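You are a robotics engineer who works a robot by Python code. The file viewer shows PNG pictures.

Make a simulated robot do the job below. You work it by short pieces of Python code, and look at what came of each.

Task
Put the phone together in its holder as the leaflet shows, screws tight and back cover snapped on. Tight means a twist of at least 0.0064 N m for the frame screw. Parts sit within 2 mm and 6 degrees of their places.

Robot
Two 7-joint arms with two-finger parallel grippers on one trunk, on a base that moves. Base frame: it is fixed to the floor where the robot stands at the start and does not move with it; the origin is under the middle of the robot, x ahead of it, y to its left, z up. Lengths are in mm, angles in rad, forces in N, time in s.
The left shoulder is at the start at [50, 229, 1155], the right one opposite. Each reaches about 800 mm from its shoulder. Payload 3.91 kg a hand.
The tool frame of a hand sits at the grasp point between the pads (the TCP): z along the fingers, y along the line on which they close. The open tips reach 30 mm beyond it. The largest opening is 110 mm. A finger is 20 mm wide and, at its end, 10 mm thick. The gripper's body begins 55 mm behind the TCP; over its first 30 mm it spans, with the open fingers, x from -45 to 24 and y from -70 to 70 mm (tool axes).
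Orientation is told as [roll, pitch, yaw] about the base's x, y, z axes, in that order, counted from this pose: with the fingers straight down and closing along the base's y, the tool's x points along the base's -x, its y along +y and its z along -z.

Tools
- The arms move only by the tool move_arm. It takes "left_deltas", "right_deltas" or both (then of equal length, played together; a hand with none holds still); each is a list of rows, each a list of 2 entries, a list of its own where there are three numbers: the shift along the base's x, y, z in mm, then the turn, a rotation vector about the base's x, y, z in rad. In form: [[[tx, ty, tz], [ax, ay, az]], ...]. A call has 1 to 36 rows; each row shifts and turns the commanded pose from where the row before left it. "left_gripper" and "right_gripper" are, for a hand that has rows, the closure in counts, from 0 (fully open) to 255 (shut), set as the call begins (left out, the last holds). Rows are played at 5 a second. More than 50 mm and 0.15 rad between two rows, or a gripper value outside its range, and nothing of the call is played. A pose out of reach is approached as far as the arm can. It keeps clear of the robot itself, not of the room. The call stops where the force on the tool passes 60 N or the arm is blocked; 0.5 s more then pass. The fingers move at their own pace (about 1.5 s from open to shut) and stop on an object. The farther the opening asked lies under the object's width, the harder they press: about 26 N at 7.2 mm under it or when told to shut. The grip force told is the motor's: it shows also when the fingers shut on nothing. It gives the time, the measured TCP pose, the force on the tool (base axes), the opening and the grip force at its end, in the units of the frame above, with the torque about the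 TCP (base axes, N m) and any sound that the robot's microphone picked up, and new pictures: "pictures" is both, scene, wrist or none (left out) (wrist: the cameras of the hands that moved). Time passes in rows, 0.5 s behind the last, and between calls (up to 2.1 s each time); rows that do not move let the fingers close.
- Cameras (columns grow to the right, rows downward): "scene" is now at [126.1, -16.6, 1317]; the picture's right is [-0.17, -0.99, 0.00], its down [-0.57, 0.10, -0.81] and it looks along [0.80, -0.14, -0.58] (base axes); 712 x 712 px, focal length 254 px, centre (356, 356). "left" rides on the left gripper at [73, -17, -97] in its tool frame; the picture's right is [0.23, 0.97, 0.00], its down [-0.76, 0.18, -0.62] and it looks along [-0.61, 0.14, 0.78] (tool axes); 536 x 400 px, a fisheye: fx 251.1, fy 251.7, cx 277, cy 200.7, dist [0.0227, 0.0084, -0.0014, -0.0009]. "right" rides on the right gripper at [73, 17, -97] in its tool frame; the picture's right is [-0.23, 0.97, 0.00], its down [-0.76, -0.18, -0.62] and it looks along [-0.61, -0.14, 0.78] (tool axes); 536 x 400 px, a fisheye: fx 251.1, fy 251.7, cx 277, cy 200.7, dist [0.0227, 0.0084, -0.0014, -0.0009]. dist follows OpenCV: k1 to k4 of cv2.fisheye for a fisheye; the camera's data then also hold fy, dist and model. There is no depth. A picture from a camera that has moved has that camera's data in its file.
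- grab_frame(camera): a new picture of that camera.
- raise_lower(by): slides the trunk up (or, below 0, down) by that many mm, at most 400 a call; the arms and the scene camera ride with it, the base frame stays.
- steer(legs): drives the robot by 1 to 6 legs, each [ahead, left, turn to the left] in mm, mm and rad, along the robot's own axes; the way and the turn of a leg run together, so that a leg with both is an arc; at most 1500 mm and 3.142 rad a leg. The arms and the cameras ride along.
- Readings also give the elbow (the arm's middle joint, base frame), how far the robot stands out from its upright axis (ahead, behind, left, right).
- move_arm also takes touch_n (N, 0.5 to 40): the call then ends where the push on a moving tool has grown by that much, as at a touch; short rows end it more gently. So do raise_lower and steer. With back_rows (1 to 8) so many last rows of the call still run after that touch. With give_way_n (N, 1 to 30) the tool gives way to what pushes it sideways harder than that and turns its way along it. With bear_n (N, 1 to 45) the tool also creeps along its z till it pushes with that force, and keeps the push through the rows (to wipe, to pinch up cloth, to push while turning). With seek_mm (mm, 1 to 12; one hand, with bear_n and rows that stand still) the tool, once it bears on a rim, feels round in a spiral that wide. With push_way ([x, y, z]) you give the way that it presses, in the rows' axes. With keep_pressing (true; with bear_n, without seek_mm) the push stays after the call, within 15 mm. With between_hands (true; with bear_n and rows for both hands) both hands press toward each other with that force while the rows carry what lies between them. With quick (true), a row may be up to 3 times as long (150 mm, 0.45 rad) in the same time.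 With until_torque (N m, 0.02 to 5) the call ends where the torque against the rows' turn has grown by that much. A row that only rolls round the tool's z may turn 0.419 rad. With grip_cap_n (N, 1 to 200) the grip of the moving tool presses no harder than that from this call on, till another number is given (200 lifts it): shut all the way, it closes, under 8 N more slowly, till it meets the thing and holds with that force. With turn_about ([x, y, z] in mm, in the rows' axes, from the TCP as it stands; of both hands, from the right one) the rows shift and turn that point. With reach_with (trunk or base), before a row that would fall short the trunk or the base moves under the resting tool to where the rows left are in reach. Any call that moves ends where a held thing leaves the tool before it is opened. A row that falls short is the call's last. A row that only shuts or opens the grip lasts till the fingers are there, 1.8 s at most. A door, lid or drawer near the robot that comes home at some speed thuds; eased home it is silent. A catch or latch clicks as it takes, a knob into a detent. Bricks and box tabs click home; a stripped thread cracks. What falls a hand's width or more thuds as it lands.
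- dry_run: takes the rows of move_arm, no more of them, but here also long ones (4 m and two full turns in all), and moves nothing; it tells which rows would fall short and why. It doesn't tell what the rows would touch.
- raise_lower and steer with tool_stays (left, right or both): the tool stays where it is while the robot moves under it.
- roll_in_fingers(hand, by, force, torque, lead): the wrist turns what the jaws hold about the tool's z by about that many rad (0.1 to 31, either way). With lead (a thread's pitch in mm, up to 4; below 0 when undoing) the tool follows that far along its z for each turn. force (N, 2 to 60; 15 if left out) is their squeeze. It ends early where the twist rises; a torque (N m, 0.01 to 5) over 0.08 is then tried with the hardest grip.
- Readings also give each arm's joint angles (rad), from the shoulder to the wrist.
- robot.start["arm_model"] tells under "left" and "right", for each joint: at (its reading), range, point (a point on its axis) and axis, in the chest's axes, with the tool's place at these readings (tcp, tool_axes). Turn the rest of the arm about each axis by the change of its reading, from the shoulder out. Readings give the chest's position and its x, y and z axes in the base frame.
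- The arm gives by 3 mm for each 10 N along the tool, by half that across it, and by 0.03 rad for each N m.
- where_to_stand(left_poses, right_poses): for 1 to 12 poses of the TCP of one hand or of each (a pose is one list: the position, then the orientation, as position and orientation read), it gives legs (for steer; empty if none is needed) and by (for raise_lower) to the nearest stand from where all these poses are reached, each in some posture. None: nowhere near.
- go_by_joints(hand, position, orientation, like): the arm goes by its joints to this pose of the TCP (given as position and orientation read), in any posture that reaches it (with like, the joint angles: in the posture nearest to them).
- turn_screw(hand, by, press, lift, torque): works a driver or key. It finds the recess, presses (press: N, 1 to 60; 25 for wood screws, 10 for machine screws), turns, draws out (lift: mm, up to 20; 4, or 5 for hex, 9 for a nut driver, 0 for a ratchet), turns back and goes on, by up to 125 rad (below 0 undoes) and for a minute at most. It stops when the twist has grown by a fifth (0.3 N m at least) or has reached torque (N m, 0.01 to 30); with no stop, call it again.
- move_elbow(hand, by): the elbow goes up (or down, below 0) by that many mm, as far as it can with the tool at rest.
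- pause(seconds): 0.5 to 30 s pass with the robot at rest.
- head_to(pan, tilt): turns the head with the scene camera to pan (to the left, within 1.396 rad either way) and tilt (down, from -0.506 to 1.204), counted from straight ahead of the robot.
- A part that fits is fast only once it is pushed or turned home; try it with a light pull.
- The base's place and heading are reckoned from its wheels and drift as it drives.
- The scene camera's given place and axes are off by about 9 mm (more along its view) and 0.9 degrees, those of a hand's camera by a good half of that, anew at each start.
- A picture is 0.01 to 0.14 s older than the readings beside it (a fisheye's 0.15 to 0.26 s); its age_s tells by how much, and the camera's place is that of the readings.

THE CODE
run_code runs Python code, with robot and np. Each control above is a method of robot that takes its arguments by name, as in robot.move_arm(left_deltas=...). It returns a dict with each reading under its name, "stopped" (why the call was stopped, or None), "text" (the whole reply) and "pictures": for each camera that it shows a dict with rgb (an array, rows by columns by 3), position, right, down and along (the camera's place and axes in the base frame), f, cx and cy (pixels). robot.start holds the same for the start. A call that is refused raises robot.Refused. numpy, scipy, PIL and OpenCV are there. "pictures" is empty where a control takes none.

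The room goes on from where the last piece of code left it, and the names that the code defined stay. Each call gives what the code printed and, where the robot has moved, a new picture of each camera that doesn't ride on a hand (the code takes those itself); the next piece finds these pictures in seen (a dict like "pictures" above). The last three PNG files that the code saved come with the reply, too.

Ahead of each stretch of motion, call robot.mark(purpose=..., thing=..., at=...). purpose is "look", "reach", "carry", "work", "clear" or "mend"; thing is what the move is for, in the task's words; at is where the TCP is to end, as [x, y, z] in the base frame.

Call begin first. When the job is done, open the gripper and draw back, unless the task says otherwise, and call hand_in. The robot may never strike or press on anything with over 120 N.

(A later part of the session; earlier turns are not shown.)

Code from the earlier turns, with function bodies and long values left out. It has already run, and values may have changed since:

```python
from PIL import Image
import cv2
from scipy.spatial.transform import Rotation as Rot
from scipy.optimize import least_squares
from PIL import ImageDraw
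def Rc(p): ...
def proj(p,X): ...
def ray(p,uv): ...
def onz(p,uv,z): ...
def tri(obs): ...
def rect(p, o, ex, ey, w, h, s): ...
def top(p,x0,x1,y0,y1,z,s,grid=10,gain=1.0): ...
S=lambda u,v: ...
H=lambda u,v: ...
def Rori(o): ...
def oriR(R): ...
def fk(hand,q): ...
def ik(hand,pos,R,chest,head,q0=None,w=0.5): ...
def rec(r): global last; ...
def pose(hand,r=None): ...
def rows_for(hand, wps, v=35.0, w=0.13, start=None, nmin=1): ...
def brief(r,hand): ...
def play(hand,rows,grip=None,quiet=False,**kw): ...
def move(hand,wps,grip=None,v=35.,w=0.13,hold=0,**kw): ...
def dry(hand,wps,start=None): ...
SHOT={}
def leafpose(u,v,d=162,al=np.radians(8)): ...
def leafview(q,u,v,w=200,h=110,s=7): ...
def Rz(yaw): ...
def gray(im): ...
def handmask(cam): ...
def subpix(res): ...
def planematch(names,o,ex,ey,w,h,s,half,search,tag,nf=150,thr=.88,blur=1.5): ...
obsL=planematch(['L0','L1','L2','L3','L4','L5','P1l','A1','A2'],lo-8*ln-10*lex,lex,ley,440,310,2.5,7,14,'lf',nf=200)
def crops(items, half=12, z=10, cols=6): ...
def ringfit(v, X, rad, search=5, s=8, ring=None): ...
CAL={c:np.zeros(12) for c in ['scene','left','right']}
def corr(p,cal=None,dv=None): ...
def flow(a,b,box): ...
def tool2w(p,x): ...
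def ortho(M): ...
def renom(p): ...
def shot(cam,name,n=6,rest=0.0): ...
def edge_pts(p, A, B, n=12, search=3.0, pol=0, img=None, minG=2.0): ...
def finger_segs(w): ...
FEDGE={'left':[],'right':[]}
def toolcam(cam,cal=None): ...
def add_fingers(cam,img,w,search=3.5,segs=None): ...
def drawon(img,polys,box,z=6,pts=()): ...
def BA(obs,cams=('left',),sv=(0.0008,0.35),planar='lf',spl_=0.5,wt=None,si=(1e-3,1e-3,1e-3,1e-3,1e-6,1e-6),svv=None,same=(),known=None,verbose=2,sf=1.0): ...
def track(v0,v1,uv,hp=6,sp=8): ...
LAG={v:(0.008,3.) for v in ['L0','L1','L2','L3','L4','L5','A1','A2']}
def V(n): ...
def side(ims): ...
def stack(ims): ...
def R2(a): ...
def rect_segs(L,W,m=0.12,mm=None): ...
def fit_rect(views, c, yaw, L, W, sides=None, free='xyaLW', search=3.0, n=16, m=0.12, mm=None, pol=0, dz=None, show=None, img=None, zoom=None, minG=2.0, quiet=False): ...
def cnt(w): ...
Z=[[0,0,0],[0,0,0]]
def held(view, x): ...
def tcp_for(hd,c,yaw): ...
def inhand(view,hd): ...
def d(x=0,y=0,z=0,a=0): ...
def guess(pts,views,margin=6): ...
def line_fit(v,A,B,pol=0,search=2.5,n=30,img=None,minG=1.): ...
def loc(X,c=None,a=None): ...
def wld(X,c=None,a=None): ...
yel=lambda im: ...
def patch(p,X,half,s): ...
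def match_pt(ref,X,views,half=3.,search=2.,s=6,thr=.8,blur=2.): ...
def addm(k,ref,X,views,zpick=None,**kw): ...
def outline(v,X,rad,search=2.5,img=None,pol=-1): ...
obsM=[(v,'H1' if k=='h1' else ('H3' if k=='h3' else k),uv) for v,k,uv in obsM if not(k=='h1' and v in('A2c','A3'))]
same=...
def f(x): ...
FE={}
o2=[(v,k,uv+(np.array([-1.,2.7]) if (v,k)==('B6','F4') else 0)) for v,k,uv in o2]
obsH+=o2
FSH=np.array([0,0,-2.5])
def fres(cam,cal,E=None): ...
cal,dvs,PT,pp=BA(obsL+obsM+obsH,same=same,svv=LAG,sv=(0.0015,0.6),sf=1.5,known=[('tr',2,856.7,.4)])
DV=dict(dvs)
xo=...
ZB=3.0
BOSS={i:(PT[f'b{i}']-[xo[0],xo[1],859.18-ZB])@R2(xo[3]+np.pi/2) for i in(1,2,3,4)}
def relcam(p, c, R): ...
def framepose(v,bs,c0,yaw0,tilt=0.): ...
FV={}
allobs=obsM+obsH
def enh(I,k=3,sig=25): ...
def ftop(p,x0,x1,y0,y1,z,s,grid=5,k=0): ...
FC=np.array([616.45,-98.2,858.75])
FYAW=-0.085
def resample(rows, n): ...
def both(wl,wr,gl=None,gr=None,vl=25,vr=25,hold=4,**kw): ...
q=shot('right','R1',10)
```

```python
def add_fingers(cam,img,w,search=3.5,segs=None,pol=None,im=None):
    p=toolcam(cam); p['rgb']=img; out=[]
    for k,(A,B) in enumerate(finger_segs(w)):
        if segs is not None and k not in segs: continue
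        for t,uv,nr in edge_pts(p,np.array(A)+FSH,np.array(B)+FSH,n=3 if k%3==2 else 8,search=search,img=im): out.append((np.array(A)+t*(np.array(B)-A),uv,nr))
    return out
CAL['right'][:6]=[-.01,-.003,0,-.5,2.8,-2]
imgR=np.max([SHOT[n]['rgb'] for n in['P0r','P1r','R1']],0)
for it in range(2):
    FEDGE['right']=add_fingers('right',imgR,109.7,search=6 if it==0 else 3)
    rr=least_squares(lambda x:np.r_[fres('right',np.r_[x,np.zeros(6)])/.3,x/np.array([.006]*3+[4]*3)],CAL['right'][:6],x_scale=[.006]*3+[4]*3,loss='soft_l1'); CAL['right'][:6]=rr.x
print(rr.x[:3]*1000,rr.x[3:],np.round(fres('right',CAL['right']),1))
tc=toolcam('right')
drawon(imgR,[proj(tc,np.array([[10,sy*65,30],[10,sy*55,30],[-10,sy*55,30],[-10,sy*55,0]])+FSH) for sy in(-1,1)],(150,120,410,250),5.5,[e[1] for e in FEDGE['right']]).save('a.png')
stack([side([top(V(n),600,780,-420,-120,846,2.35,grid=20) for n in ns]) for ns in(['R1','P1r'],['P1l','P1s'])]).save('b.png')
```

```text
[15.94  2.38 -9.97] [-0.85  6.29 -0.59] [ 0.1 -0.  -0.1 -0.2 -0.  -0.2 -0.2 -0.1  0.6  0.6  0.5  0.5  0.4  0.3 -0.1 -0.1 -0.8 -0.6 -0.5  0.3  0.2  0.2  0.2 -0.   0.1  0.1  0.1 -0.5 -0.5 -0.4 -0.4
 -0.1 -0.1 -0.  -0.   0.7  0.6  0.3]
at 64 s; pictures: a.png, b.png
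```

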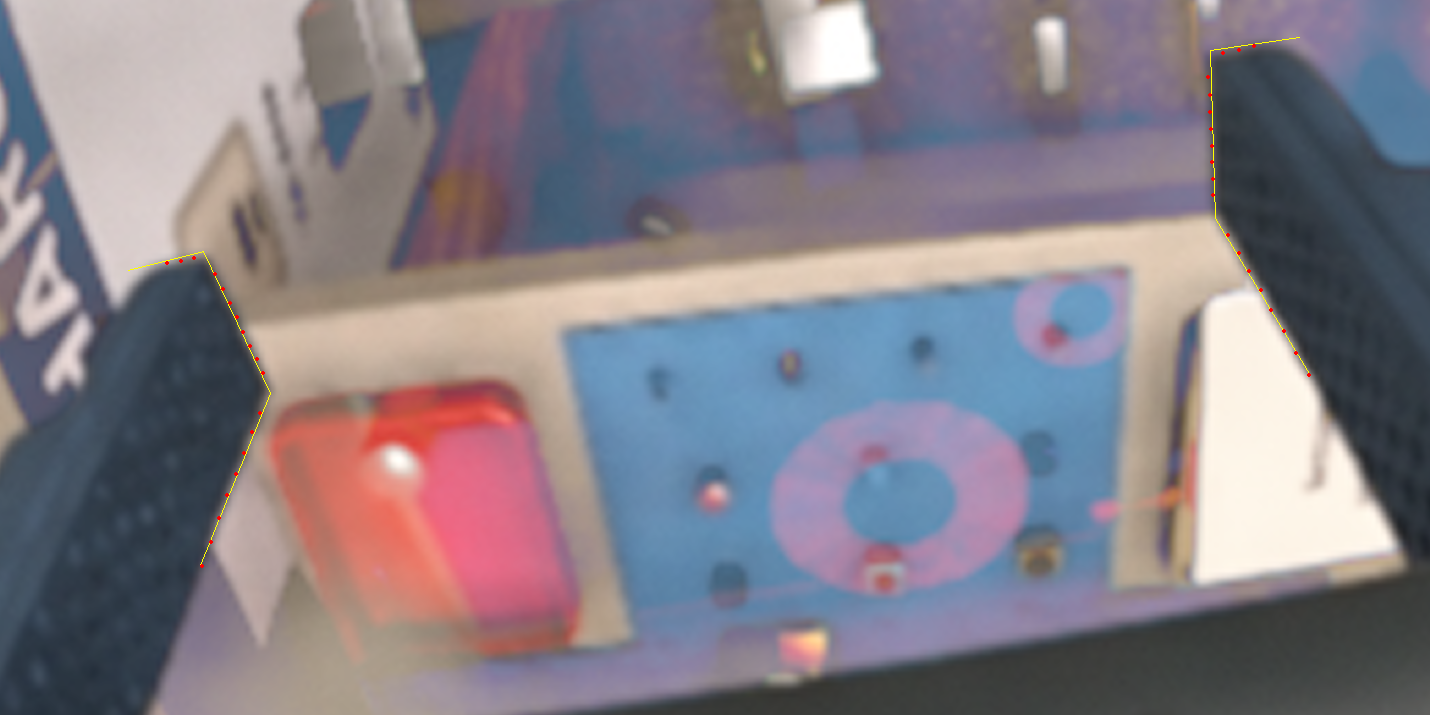

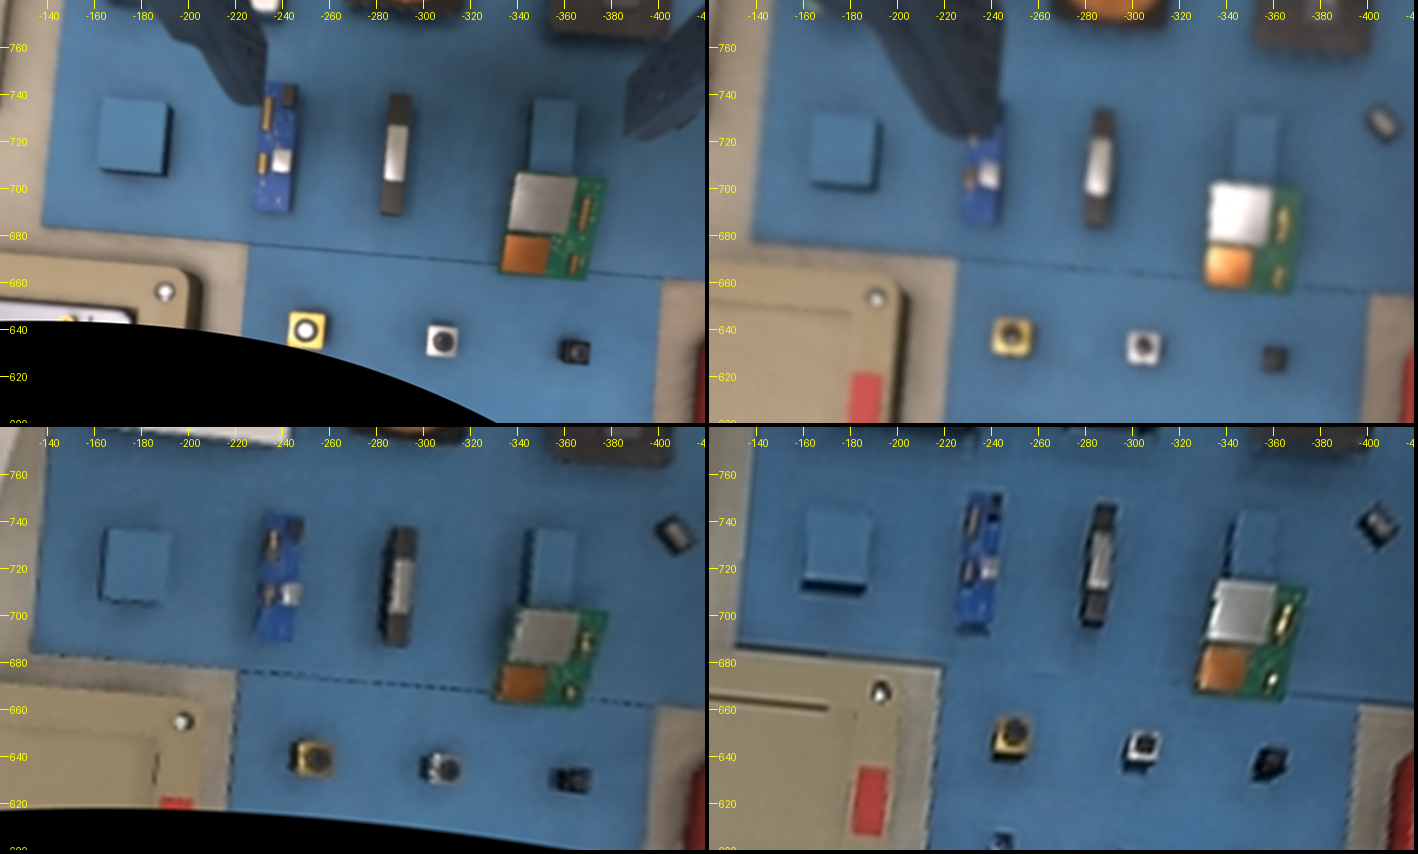

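```python
pk={'H2':[(165,291),(167,298),(183,295),(171,265)],'n2':[(247,244),(248,259),(237,246),(233,241)],'n3':[(661,276),(659,293),(656,279),(650,278)],'n1':[(41,226),(41,241),(31,227),(26,218)],
'gl':[(305,330),(302,336),(315,332),(305,305)],'sl':[(443,342),(435,346),(448,342),(436,317)],'usb':[(281,160),(279,175),(290,167),(280,141)],'cu':[(525,254),(519,266),(521,257),(514,241)]}
obsR=[(v,k,proj(V(v),[780-q[1]/2.35,-120-q[0]/2.35,846])) for k in pk for v,q in zip(['R1','P1r','P1l','P1s'],pk[k])]
same+=[['n1','n2','n3'],['H1','H2']]
def runBA(extra=(),verbose=1):
    global PT,DV
    DV={}
    cal,dvs,PT,pp=BA(obsL+obsM+obsH+obsR+list(extra),cams=('left','right','scene'),same=same,svv=LAG,sv=(0.0015,0.6),sf=1.5,known=[('tr',2,856.7,.4)],verbose=verbose)
    CAL.update(cal); DV=dict(dvs)
runBA(verbose=0)
print({k:PT[k] for k in pk}, CAL['right'][:3]*1000,CAL['right'][3:6])
G={k:PT[k] for k in pk}
G.update({'coil':[800,-293,850],'s1':[706.5,-162.5,849.5],'s2':[704.3,-188.5,849.5],'spk':[713,-287,852],'mo':[584,-355,853],'n4':[531,-213,843.5],'n5':[516,-387,843.5]})
ref={'n4':'P1r','n5':'P1r','mo':'P1r'}
obsR=[]
for k,X in G.items():
    hf={'coil':14,'cu':12,'spk':15,'usb':8,'gl':9,'sl':8,'H2':7,'mo':8}.get(k,8)
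    vs=['R1','P1r','P1l','P1s']+(['A5','A11','B1'] if k in('n1','s1','s2') else [])+(['A2c'] if k in('H2','n1') else [])
    obsR+=[(v,k,uv) for v,uv in match_pt(ref.get(k,'R1'),X,vs,half=hf,search=5,s=3,thr=.7,blur=3)]
for k in['H1','H3','H4','r1','r2','l1','l3','tr']:
    pass
for k in['H1','H3','H4']:
    for v in['P1r','P1s']: obsR.append((v,k,ringfit(v,PT[k],6,search=4,s=4)))
crops(obsR,half=10,z=5.5 if 0 else 5,cols=14).save('a.png')
```

```text
{'H2': array([ 655.13, -194.81,  857.41]), 'n2': array([ 676.25, -223.2 ,  843.09]), 'n3': array([ 661.95, -401.28,  843.1 ]), 'n1': array([ 684.24, -134.41,  843.11]), 'gl': array([ 639.6 , -250.2 ,  855.89]), 'sl': array([ 634.89, -305.16,  856.52]), 'usb': array([ 708.42, -240.13,  854.35]), 'cu': array([ 670.82, -340.33,  849.87])} [-1.29  5.15 -5.01] [-1.22  3.81 -1.16]
at 64 s; pictures: a.png
```

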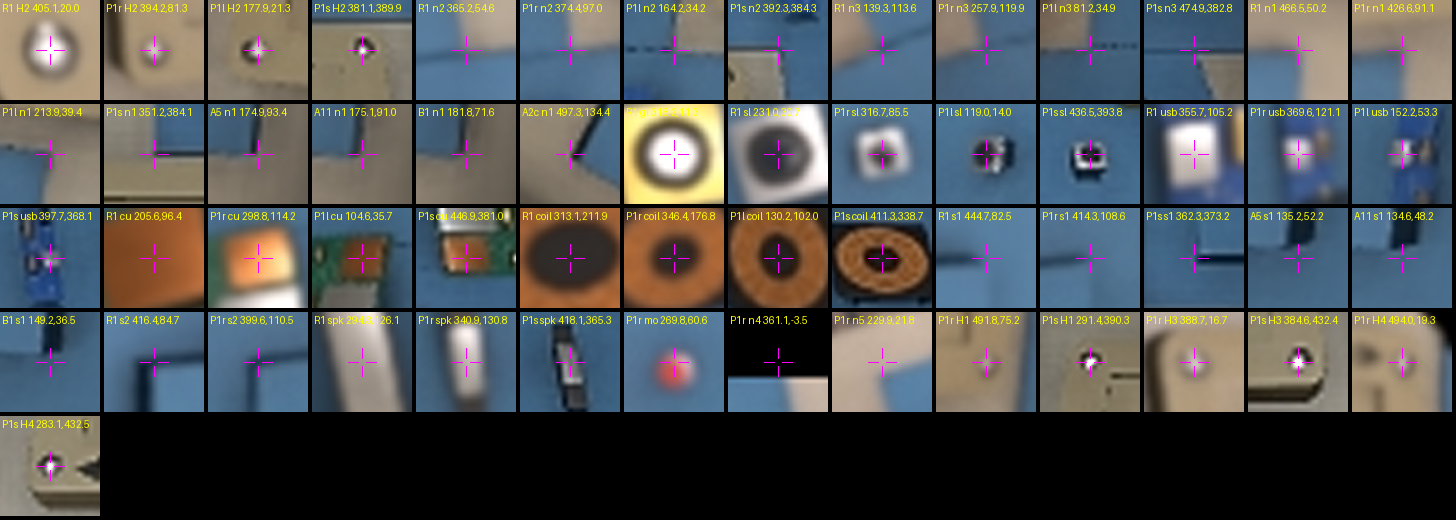

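```python
obsR=[o for o in obsR if o[1] not in('s1','s2','n4','n5','mo','gl')]
runBA(verbose=1)
print({k:PT[k] for k in['H2','n1','n2','n3','usb','cu','coil','spk','sl']})
side([top(V('R1'),650,750,-255,-220,850.5,9,grid=5),top(V('R1'),650,750,-385,-320,848,9,grid=5)]).save('a.png')
```

```text
cost 211 prior 91
left rot mrad [ 8.24  7.59 -1.83] t [-2.69  1.2  -2.48] sd [1.76 1.5  1.36] [0.27 0.34 0.34] finger rms 0.4308523147002189
right rot mrad [-1.86  6.63 -5.31] t [-1.52  3.73 -1.22] sd [2.9  2.35 1.71] [0.42 0.5  0.44] finger rms 0.522948721498107
scene rot mrad [-10.05  -7.81  -2.77] t [ 8.19 -2.19 -3.83] sd [5.12 4.5  2.74] [2.51 2.72 1.27] finger rms None
A1 22 med/max err 0.09 0.21 lf177 [1.33 2.71 6.45] [-1.22 -0.51 -0.36]
A11 9 med/max err 0.10 0.19 B3 [-0.4  -0.05  0.03] [ 0.33  0.3  -0.64]
A2 4 med/max err 0.26 0.34 lf201 [-2.15  2.23 -2.27] [1.76 0.49 2.14]
A2c 10 med/max err 0.20 0.66 n1 [ 0.31 -0.64 -0.  ] [-0.22 -0.79 -0.51]
A3 8 med/max err 0.13 0.31 l1 [-0.02  0.31  0.12] [-0.18  0.27  0.28]
A5 3 med/max err 0.06 0.16 n1 [ 0.24 -0.65  0.06] [-0.43  0.04 -0.54]
A6 5 med/max err 0.08 0.16 p3 [0.13 0.2  0.56] [ 0.44  0.15 -0.42]
A8 5 med/max err 0.09 0.12 p3 [ 0.04  0.51 -0.06] [ 0.29  0.14 -0.25]
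B1 13 med/max err 0.15 0.80 n1 [-0.3   0.   -2.12] [-0.99  0.45  1.44]
B2 9 med/max err 0.10 0.16 l3 [ 0.4  -0.18 -0.68] [-0.47 -0.69  0.06]
B5 7 med/max err 0.06 0.34 H1 [0.76 0.23 0.53] [ 0.36 -0.78 -0.01]
B6 7 med/max err 0.05 0.14 H4 [ 0.28 -0.24  0.14] [-0.25 -0.22 -0.36]
B7 9 med/max err 0.06 0.18 l3 [ 0.24 -0.04  0.56] [ 0.22 -0.28  0.09]
L0 130 med/max err 0.09 0.31 lf193 [38.38  8.32 13.69] [-2.17 10.2  -1.16]
L1 101 med/max err 0.07 0.21 lf28 [-4.39 -1.01  0.06] [-0.44  0.34  0.19]
L2 95 med/max err 0.06 0.24 lf158 [-3.83  0.29 -0.42] [ 1.75 -1.76 -1.06]
L3 103 med/max err 0.08 0.37 lf163 [-3.65  1.41  0.4 ] [ 0.93  0.94 -0.49]
L4 85 med/max err 0.07 0.30 lf56 [-2.77 -2.15 -1.64] [ 1.45 -0.19 -1.3 ]
L5 54 med/max err 0.06 0.23 lf186 [-2.07 -2.02 -1.39] [ 0.02 -1.22 -1.72]
P1l 167 med/max err 0.11 9.38 lf199 [-0.83 -0.17 -0.13] [-0.07 -0.03  0.18]
P1r 12 med/max err 0.21 0.46 n3 [-0.44 -0.03  1.02] [-0.14  0.49 -0.48]
P1s 12 med/max err 0.25 0.75 cu [-0.23 -0.18 -0.06] [ 0.08 -0.02 -0.04]
R1 9 med/max err 0.14 0.42 H2 [ 1.06  0.76 -1.01] [ 0.45 -1.2  -0.44]
{'H2': array([ 654.76, -194.98,  857.34]), 'n1': array([ 684.15, -134.03,  841.72]), 'n2': array([ 676.43, -223.19,  841.71]), 'n3': array([ 662.55, -402.3 ,  841.76]), 'usb': array([ 708.68, -240.19,  853.39]), 'cu': array([ 671.14, -341.22,  847.89]), 'coil': array([ 799.59, -292.92,  850.58]), 'spk': array([ 711.78, -287.05,  854.97]), 'sl': array([ 634.94, -305.62,  855.16])}
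at 64 s; pictures: a.png
```

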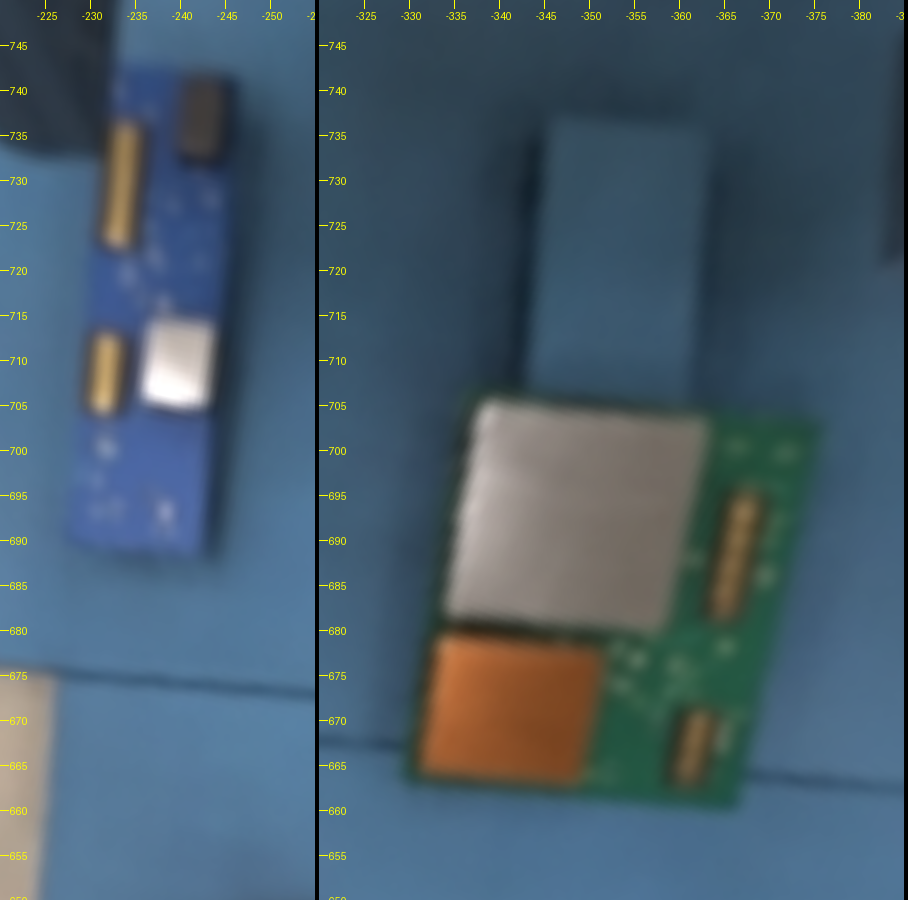

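```python
def bluish(im): im=im.astype(float); return im[...,2]-im[...,1]
xs=fit_rect(['R1'],[715.3,-237.3,850.3],-.087,53.3,14.7,img=bluish,pol=1,search=2.5,free='xya',minG=1)
robot.mark(purpose='reach',thing='sub-board',at=[xs[0],xs[1],879])
move('right',[([xs[0],xs[1],900],Rz(xs[3]),20),([xs[0],xs[1],890],Rz(xs[3]),5)],grip=cnt(26),hold=4)
q=shot('right','R2',10)
xs2=fit_rect(['R2'],xs[:3],xs[3],53.3,14.7,img=bluish,pol=1,search=3,free='xyaLW',minG=1,show='a.png')
Image.fromarray(q['rgb']).rotate(180).resize((1072,800),Image.LANCZOS).save('b.png')
```

```text
rect c [ 715.66 -237.11  850.3 ] yaw -0.0949 L 53.30 W 14.70 med res 0.12 [('R1', '+x', 8), ('R1', '+y', 6), ('R1', '-x', 16), ('R1', '-y', 10)]
t=66.3 right pos [715.6, -235.1, 891.2] ori [-0.003, 0.001, -0.09] F [0.2, 0.3, 1.0] w 25.8 g 0.2 stopped: None
    ["right joints allow a turn about the tool's z of: [5.061, -0.873]"]
rect c [ 717.02 -236.7   850.3 ] yaw -0.0900 L 54.13 W 15.78 med res 0.19 [('R2', '+x', 10), ('R2', '+y', 15), ('R2', '-x', 16), ('R2', '-y', 11)]
at 66 s; pictures: scene, a.png, b.png
```

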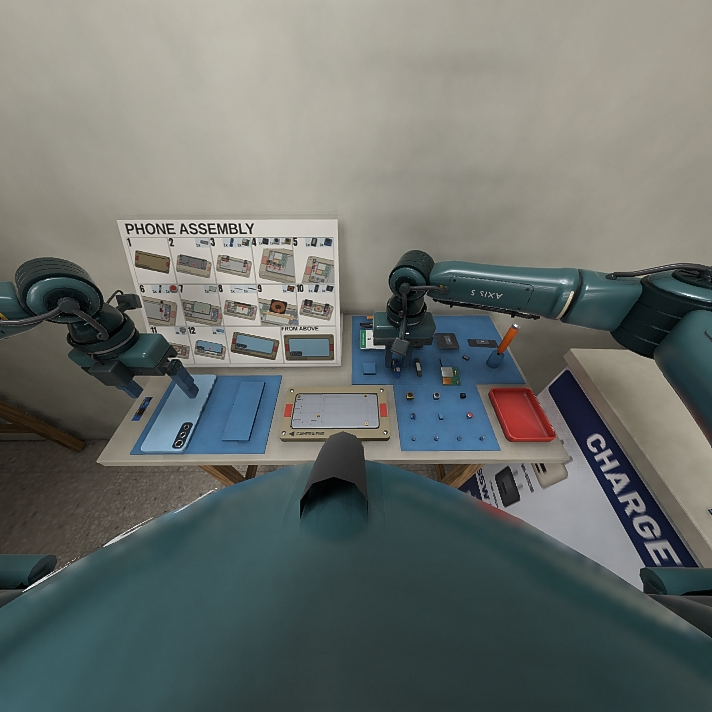

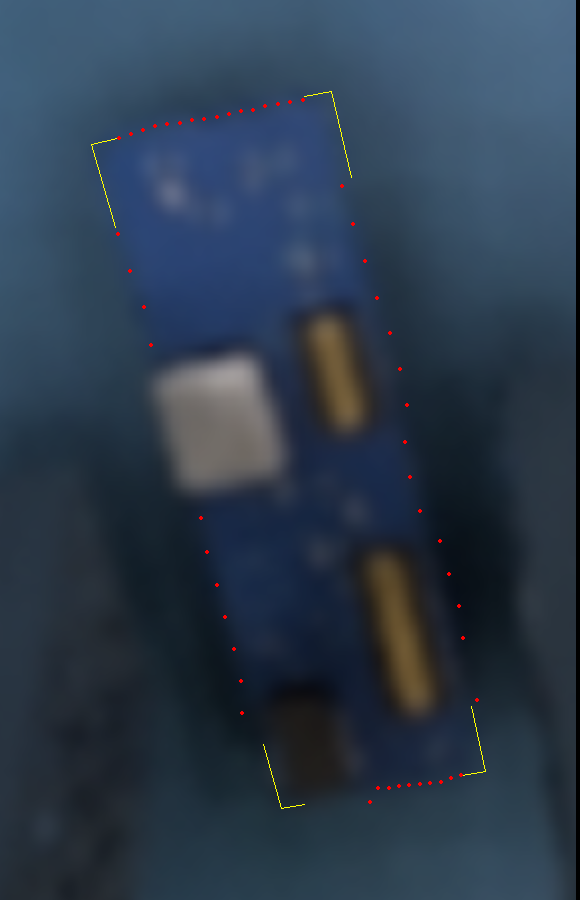

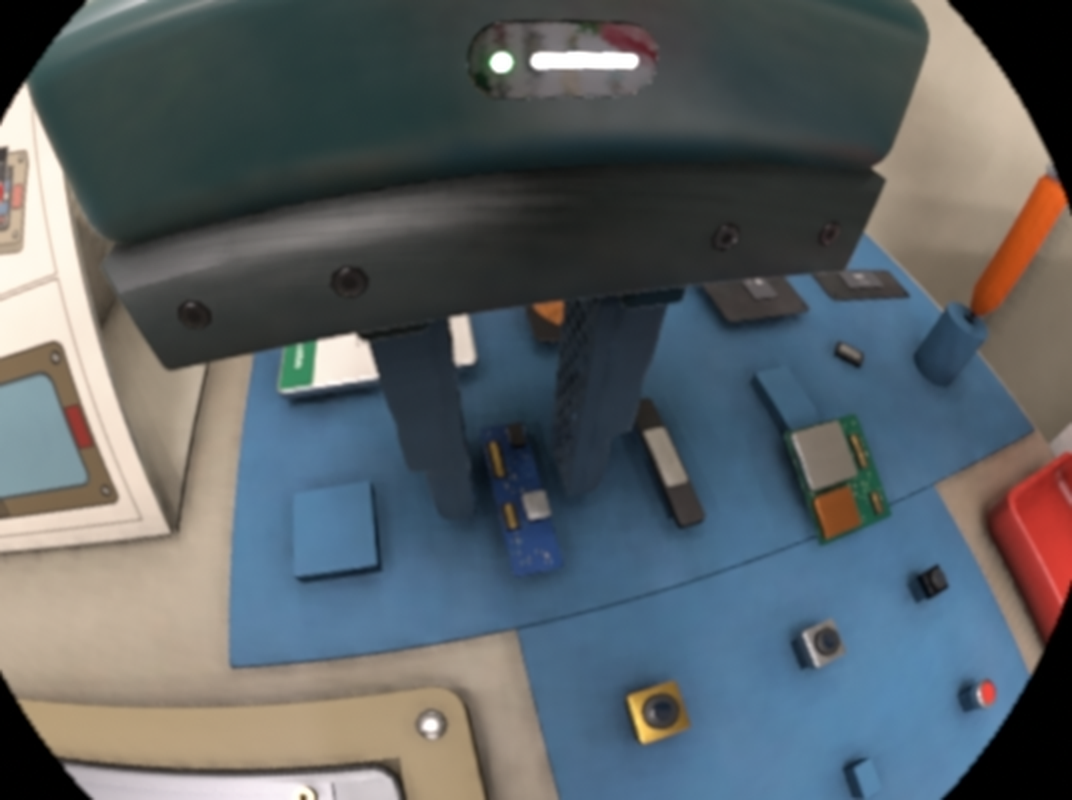

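```python
HF={'coil':14,'cu':12,'spk':15,'usb':7,'gl':9,'sl':8,'H2':7,'mo':8,'n1':6,'n2':6,'n3':6}
def addview(v,keys,ref='R1',search=4,thr=.75):
    o=[]
    for k in keys:
        uv=[q[2] for q in obsR+obsH if q[0]==ref and q[1]==k]
        X=onz(V(ref),uv[0],PT[k][2]) if uv else PT[k]
        o+=[(v,k,uv_) for vv,uv_ in match_pt(ref,X,[v],half=HF.get(k,6),search=search,s=4,thr=thr,blur=3) if vv==v]
    return o
o=addview('R2',['n1','n2','n3','H2','usb','cu','spk','sl']); print([q[1] for q in o])
obsR+=o
for k,X,hf in [('sc1',[708.6,-231.6,851],6),('sw',[693,-238,850],3.5),('sw2',[700.5,-231.5,850],3),('st',[704.3,-188.5,849],3),('st2',[736,-353,849],8)]:
    m=match_pt('R1',X,['R2'],half=hf,search=3,s=5,thr=.7,blur=3); obsR+=[(v,k,uv) for v,uv in m]
runBA(verbose=0); print(CAL['right'][:3]*1000,CAL['right'][3:6],DV['R1'],DV['R2'])
for k in['n1','n2','n3','H2','usb','cu','spk','sl','sc1','sw','sw2','st','st2']: print(k,PT.get(k))
side([top(V(n),680,750,-255,-220,850,12,grid=5,gain=1.5) for n in('R1','R2')]).save('a.png')
```

```text
['n1', 'n2', 'n3', 'H2', 'usb', 'cu', 'spk']
[-2.78  7.52 -6.1 ] [-1.68  3.54 -1.29] [ 0.    0.   -0.    0.59 -1.05 -0.38] [ 0.    0.   -0.   -0.4  -0.56 -0.26]
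n1 [ 684.32 -134.    841.78]
n2 [ 676.48 -223.21  841.77]
n3 [ 662.73 -402.23  841.81]
H2 [ 654.98 -194.53  857.33]
usb [ 708.69 -240.23  853.74]
cu [ 671.31 -341.05  848.4 ]
spk [ 712.37 -286.98  854.5 ]
sl [ 635.11 -305.59  855.3 ]
sc1 [ 708.04 -232.08  853.08]
sw [ 692.93 -238.09  850.52]
sw2 [ 700.11 -231.77  851.06]
st [ 704.99 -187.46  847.04]
st2 [ 735.07 -352.16  850.91]
at 66 s; pictures: a.png
```

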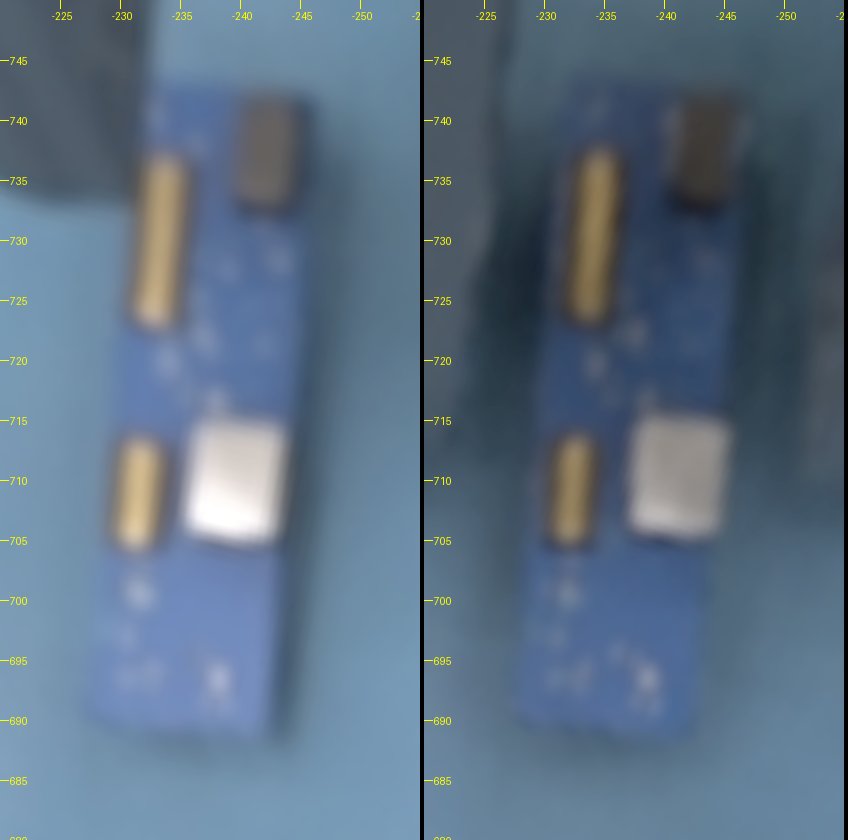

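```python
def tcpc(v):
    p=SHOT[v]; dv=DV.get(v,np.zeros(6)); Rn=Rc(p); dR=Rn@Rot.from_rotvec(dv[:3]).as_matrix()@Rn.T
    cam=p['position']+Rn@dv[3:]; return cam+dR@(p['tcp']-p['position']),dR@p['R']
def goto(hand,view,wps,grip=None,hold=3,v=25,**kw):
    # rows counted from where the picture says the hand is
    p,R=tcpc(view); return play(hand,rows_for(hand,wps,v,start=(p,SHOT[view]['R']))+[Z]*hold,grip,**kw)
print(tcpc('R2')[0])
tg=np.array([716.0,-237.0,878.5])
goto('right','R2',[(tg+[0,0,4],None,5),(tg,None,2)],hold=2)
r=play('right',[Z]*4,grip=cnt(14.7-4.5))
q=shot('right','R3',10)
o=addview('R3',['n1','n2','H2','cu','spk','sl'],ref='R2'); print([k[1] for k in o])
Image.fromarray(q['rgb']).rotate(180).resize((1072,800),Image.LANCZOS).save('b.png')
```

```text
[ 714.88 -235.25  891.03]
t=67.8 right pos [717.9, -237.4, 879.1] ori [-0.003, 0.001, -0.09] F [0.7, 0.1, -0.1] w 25.8 g 0.1 stopped: None
    ["right joints allow a turn about the tool's z of: [5.061, -0.873]"]
t=69.2 right pos [717.8, -237.6, 879.4] ori [-0.003, 0.001, -0.09] F [-0.1, -0.4, 0.3] w 14.1 g 14.1 stopped: None
    ["right joints allow a turn about the tool's z of: [5.061, -0.873]"]
['n1', 'n2', 'H2', 'cu', 'spk', 'sl']
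at 69 s; pictures: scene, b.png
```

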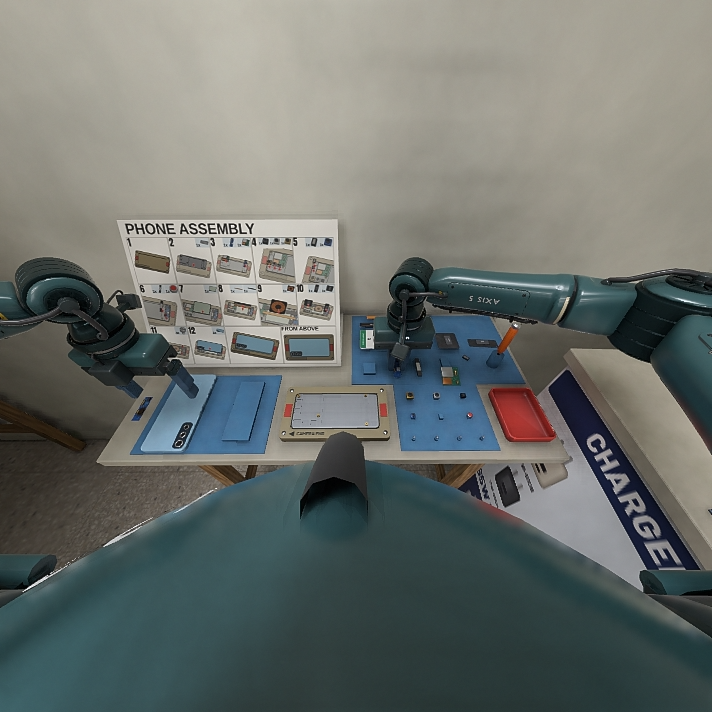

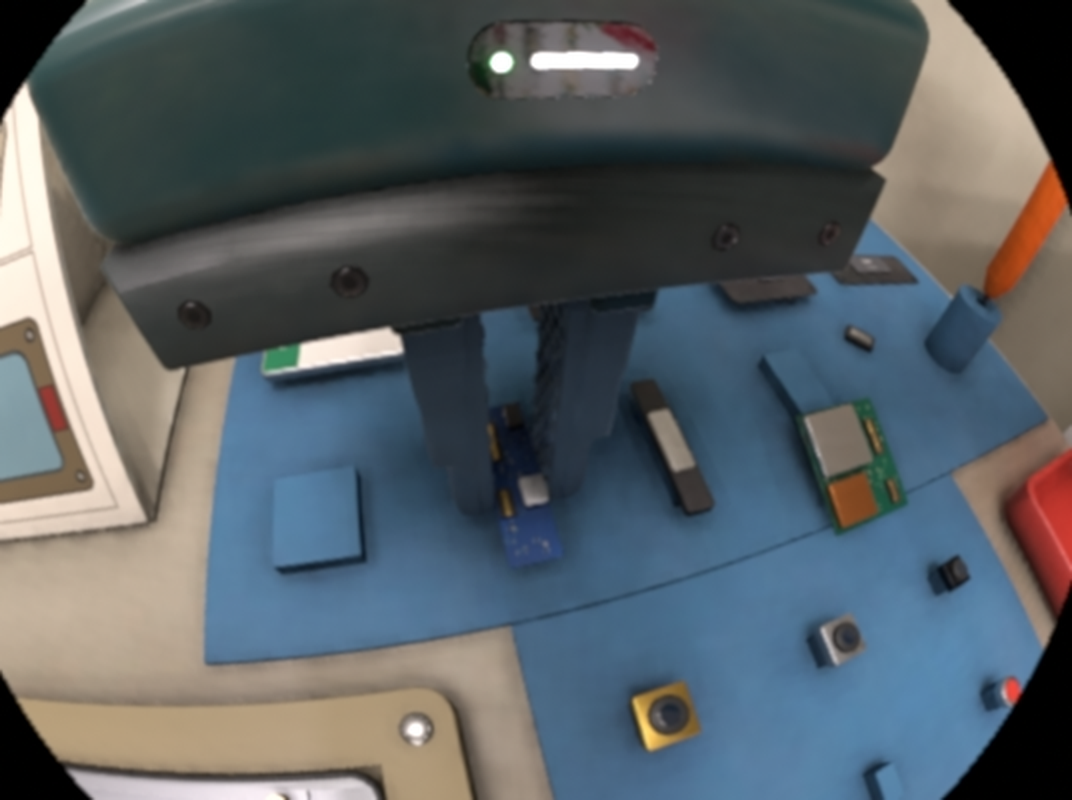

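```python
def solve_view(v,pts=(),edges=(),sv=(0.0015,0.7),quiet=False,sp=.3,se=.6):
    # pts: (X,uv[,sigma]); edges: (X,uv,normal)
    p=SHOT[v]; s_=np.repeat(sv,3)
    P_=np.array([a[0] for a in pts]).reshape(-1,3);U=np.array([a[1] for a in pts]).reshape(-1,2); sg=np.array([a[2] if len(a)>2 else sp for a in pts]).reshape(-1,1)
    E=np.array([a[0] for a in edges]).reshape(-1,3);EU=np.array([a[1] for a in edges]).reshape(-1,2);EN=np.array([a[2] for a in edges]).reshape(-1,2)
    def f(x):
        q=corr(p,dv=x*s_); return np.r_[((proj(q,P_)-U)/sg).ravel(),((proj(q,E)-EU)*EN).sum(1)/se,x]
    rr=least_squares(f,np.zeros(6),loss='soft_l1',f_scale=1.5); DV[v]=rr.x*s_
    if not quiet: print(v,'dv',DV[v][:3]*1000,DV[v][3:],'pt res',np.round(np.linalg.norm(rr.fun[:2*len(P_)].reshape(-1,2)*sg,axis=1),2),'edge rms %.2f'%(np.sqrt(np.mean(rr.fun[2*len(P_):-6]**2))*se if len(E) else 0),'tcp',tcpc(v)[0])
    return rr
solve_view('R3',[(PT[k],uv) for v,k,uv in o])
def held(view,x,R=None):
    t,Rt=tcpc(view); return Rt.T@(np.array(x[:3])-t),Rt.T@(R2(x[3]) if R is None else R)
def inhand(view,hd):
    t,Rt=tcpc(view); R=Rt@hd[1]; return t+Rt@hd[0],np.arctan2(R[1,0],R[0,0])
for v in['R1','R2','R3']:
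    x=fit_rect([v],[716.2,-237.2,850.0],-.09,53.3,14.6,img=bluish,pol=1,search=2.5,free='xyaL',minG=1)
xs3=x
m=match_pt('R2',PT['sw'],['R3'],half=3.5,search=3,s=5,thr=.6,blur=3); print(onz(V('R3'),m[1][1],PT['sw'][2])-PT['sw'])
m=match_pt('R2',PT['usb'],['R3'],half=6,search=3,s=5,thr=.6,blur=3); print(onz(V('R3'),m[1][1],PT['usb'][2])-PT['usb'])
print(held('R3',xs3))
side([top(V(n),680,750,-255,-220,850,12,grid=5,gain=1.5) for n in('R2','R3')]).save('a.png')
```

```text
R3 dv [ 1.01  0.2  -0.16] [-0.28 -1.75 -0.7 ] pt res [0.22 0.05 0.1  0.07 0.34 0.12] edge rms 0.00 tcp [ 715.91 -237.25  878.78]
rect c [ 716.14 -237.06  850.  ] yaw -0.0940 L 54.07 W 14.60 med res 0.10 [('R1', '+x', 8), ('R1', '+y', 6), ('R1', '-x', 16), ('R1', '-y', 11)]
rect c [ 716.21 -237.35  850.  ] yaw -0.1065 L 54.19 W 14.60 med res 0.14 [('R2', '+x', 9), ('R2', '+y', 8), ('R2', '-x', 16), ('R2', '-y', 11)]
rect c [ 715.99 -237.87  850.  ] yaw -0.0925 L 53.92 W 14.60 med res 0.11 [('R3', '+x', 2), ('R3', '+y', 5), ('R3', '-x', 16), ('R3', '-y', 10)]
[ 0.03 -0.64  0.  ]
[-0.13 -0.34  0.  ]
(array([-0.19, -0.53, 28.78]), array([[-1., -0.,  0.],
       [-0.,  1., -0.],
       [-0., -0., -1.]]))
at 69 s; pictures: a.png
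```

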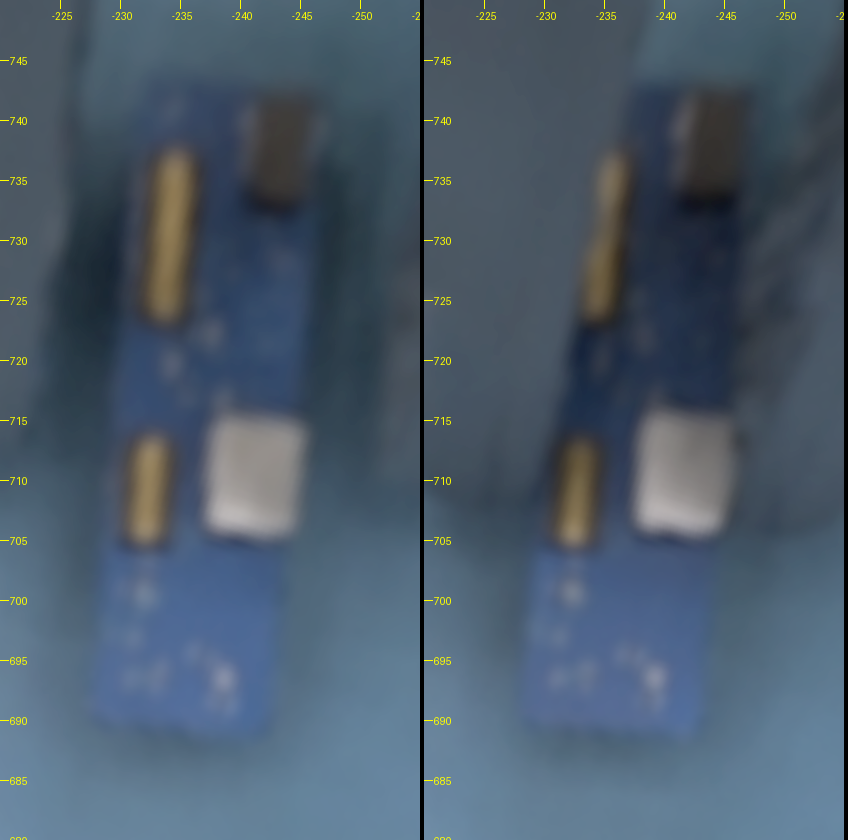

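```python
EST={}
def fix(hand,view): EST[hand]=list(tcpc(view))
def advance(hand,rows):
    p,R=EST[hand]
    for t,a in rows: p=p+np.array(t); R=Rot.from_rotvec(a).as_matrix()@R
    EST[hand]=[p,R]
def go(hand,wps=None,grip=None,hold=3,v=25,w=.13,rows=None,blend=None,**kw):
    rows=(rows_for(hand,wps,v,w,start=tuple(EST[hand])) if rows is None else list(rows))+[Z]*hold
    p0=EST[hand][0].copy()
    r=play(hand,rows,grip,**kw)
    pm,Rm=pose(hand)
    if r['stopped']:
        advance(hand,rows); pe=EST[hand][0]; EST[hand][0]=np.array([pe[0],pe[1],pm[2]]) if np.hypot(*(pm-pe)[:2])<3 else pm
        if np.linalg.norm(Rot.from_matrix(Rm@EST[hand][1].T).as_rotvec())>.02: EST[hand][1]=Rm
    else:
        advance(hand,rows); big=np.linalg.norm(EST[hand][0]-p0)>30
        b=(0.3 if big else 0.) if blend is None else blend
        EST[hand][0]=EST[hand][0]+b*(pm-EST[hand][0]); EST[hand][1]=Rot.from_rotvec(b*Rot.from_matrix(Rm@EST[hand][1].T).as_rotvec()).as_matrix()@EST[hand][1]
    print('    est',EST[hand][0],oriR(EST[hand][1])*1000,'M',r[hand+'_moment'])
    return r
def look(hand,name,n=10):
    q=shot(hand,name,n); p=SHOT[name]; p['tcp_read'],p['R_read']=p['tcp'],p['R']
    p['tcp'],p['R']=EST[hand][0].copy(),EST[hand][1].copy(); renom(p); DV.pop(name,None); return V(name)
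def fw(x,y,z=0.): return FC+R2(FYAW)@np.array([x,y,z],float)
def level(R): return Rz(oriR(R)[2])
fix('right','R3')
HD=held('R3',[716.1,-237.7,850.0,-.091])
p,R=tcp_for(HD,fw(6.9,-72.4,1.2+3.5),FYAW); R=level(R); print(p,oriR(R))
robot.mark(purpose='carry',thing='sub-board',at=list(p-[0,0,3.5]))
p0=EST['right'][0]
go('right',[(p0+[0,0,8],None,4),(p0+[-15,10,26],R,12),(p+[8,-5,14],R,22),(p+[0,0,5],R,9),(p,R,4)],hold=4)
q=look('right','R4')
Image.fromarray(q['rgb']).rotate(180).resize((1072,800),Image.LANCZOS).save('a.png')
ftop(relcam(q,FC,R2(FYAW)),-62,62,-105,45,0,8).save('b.png')
```

```text
[ 616.99 -170.47  892.23] [ 0.    0.   -0.08]
t=72.9 right pos [617.6, -170.8, 890.8] ori [0.004, 0.001, -0.089] F [0.1, 1.1, -0.1] w 14.1 g 14.4 stopped: None
    ["right joints allow a turn about the tool's z of: [4.712, -1.396]"]
    est [ 617.17 -170.57  891.8 ] [  1.2    0.3  -85.33] M [-0.01, 0.02, 0.02]
at 73 s; pictures: scene, a.png, b.png
```

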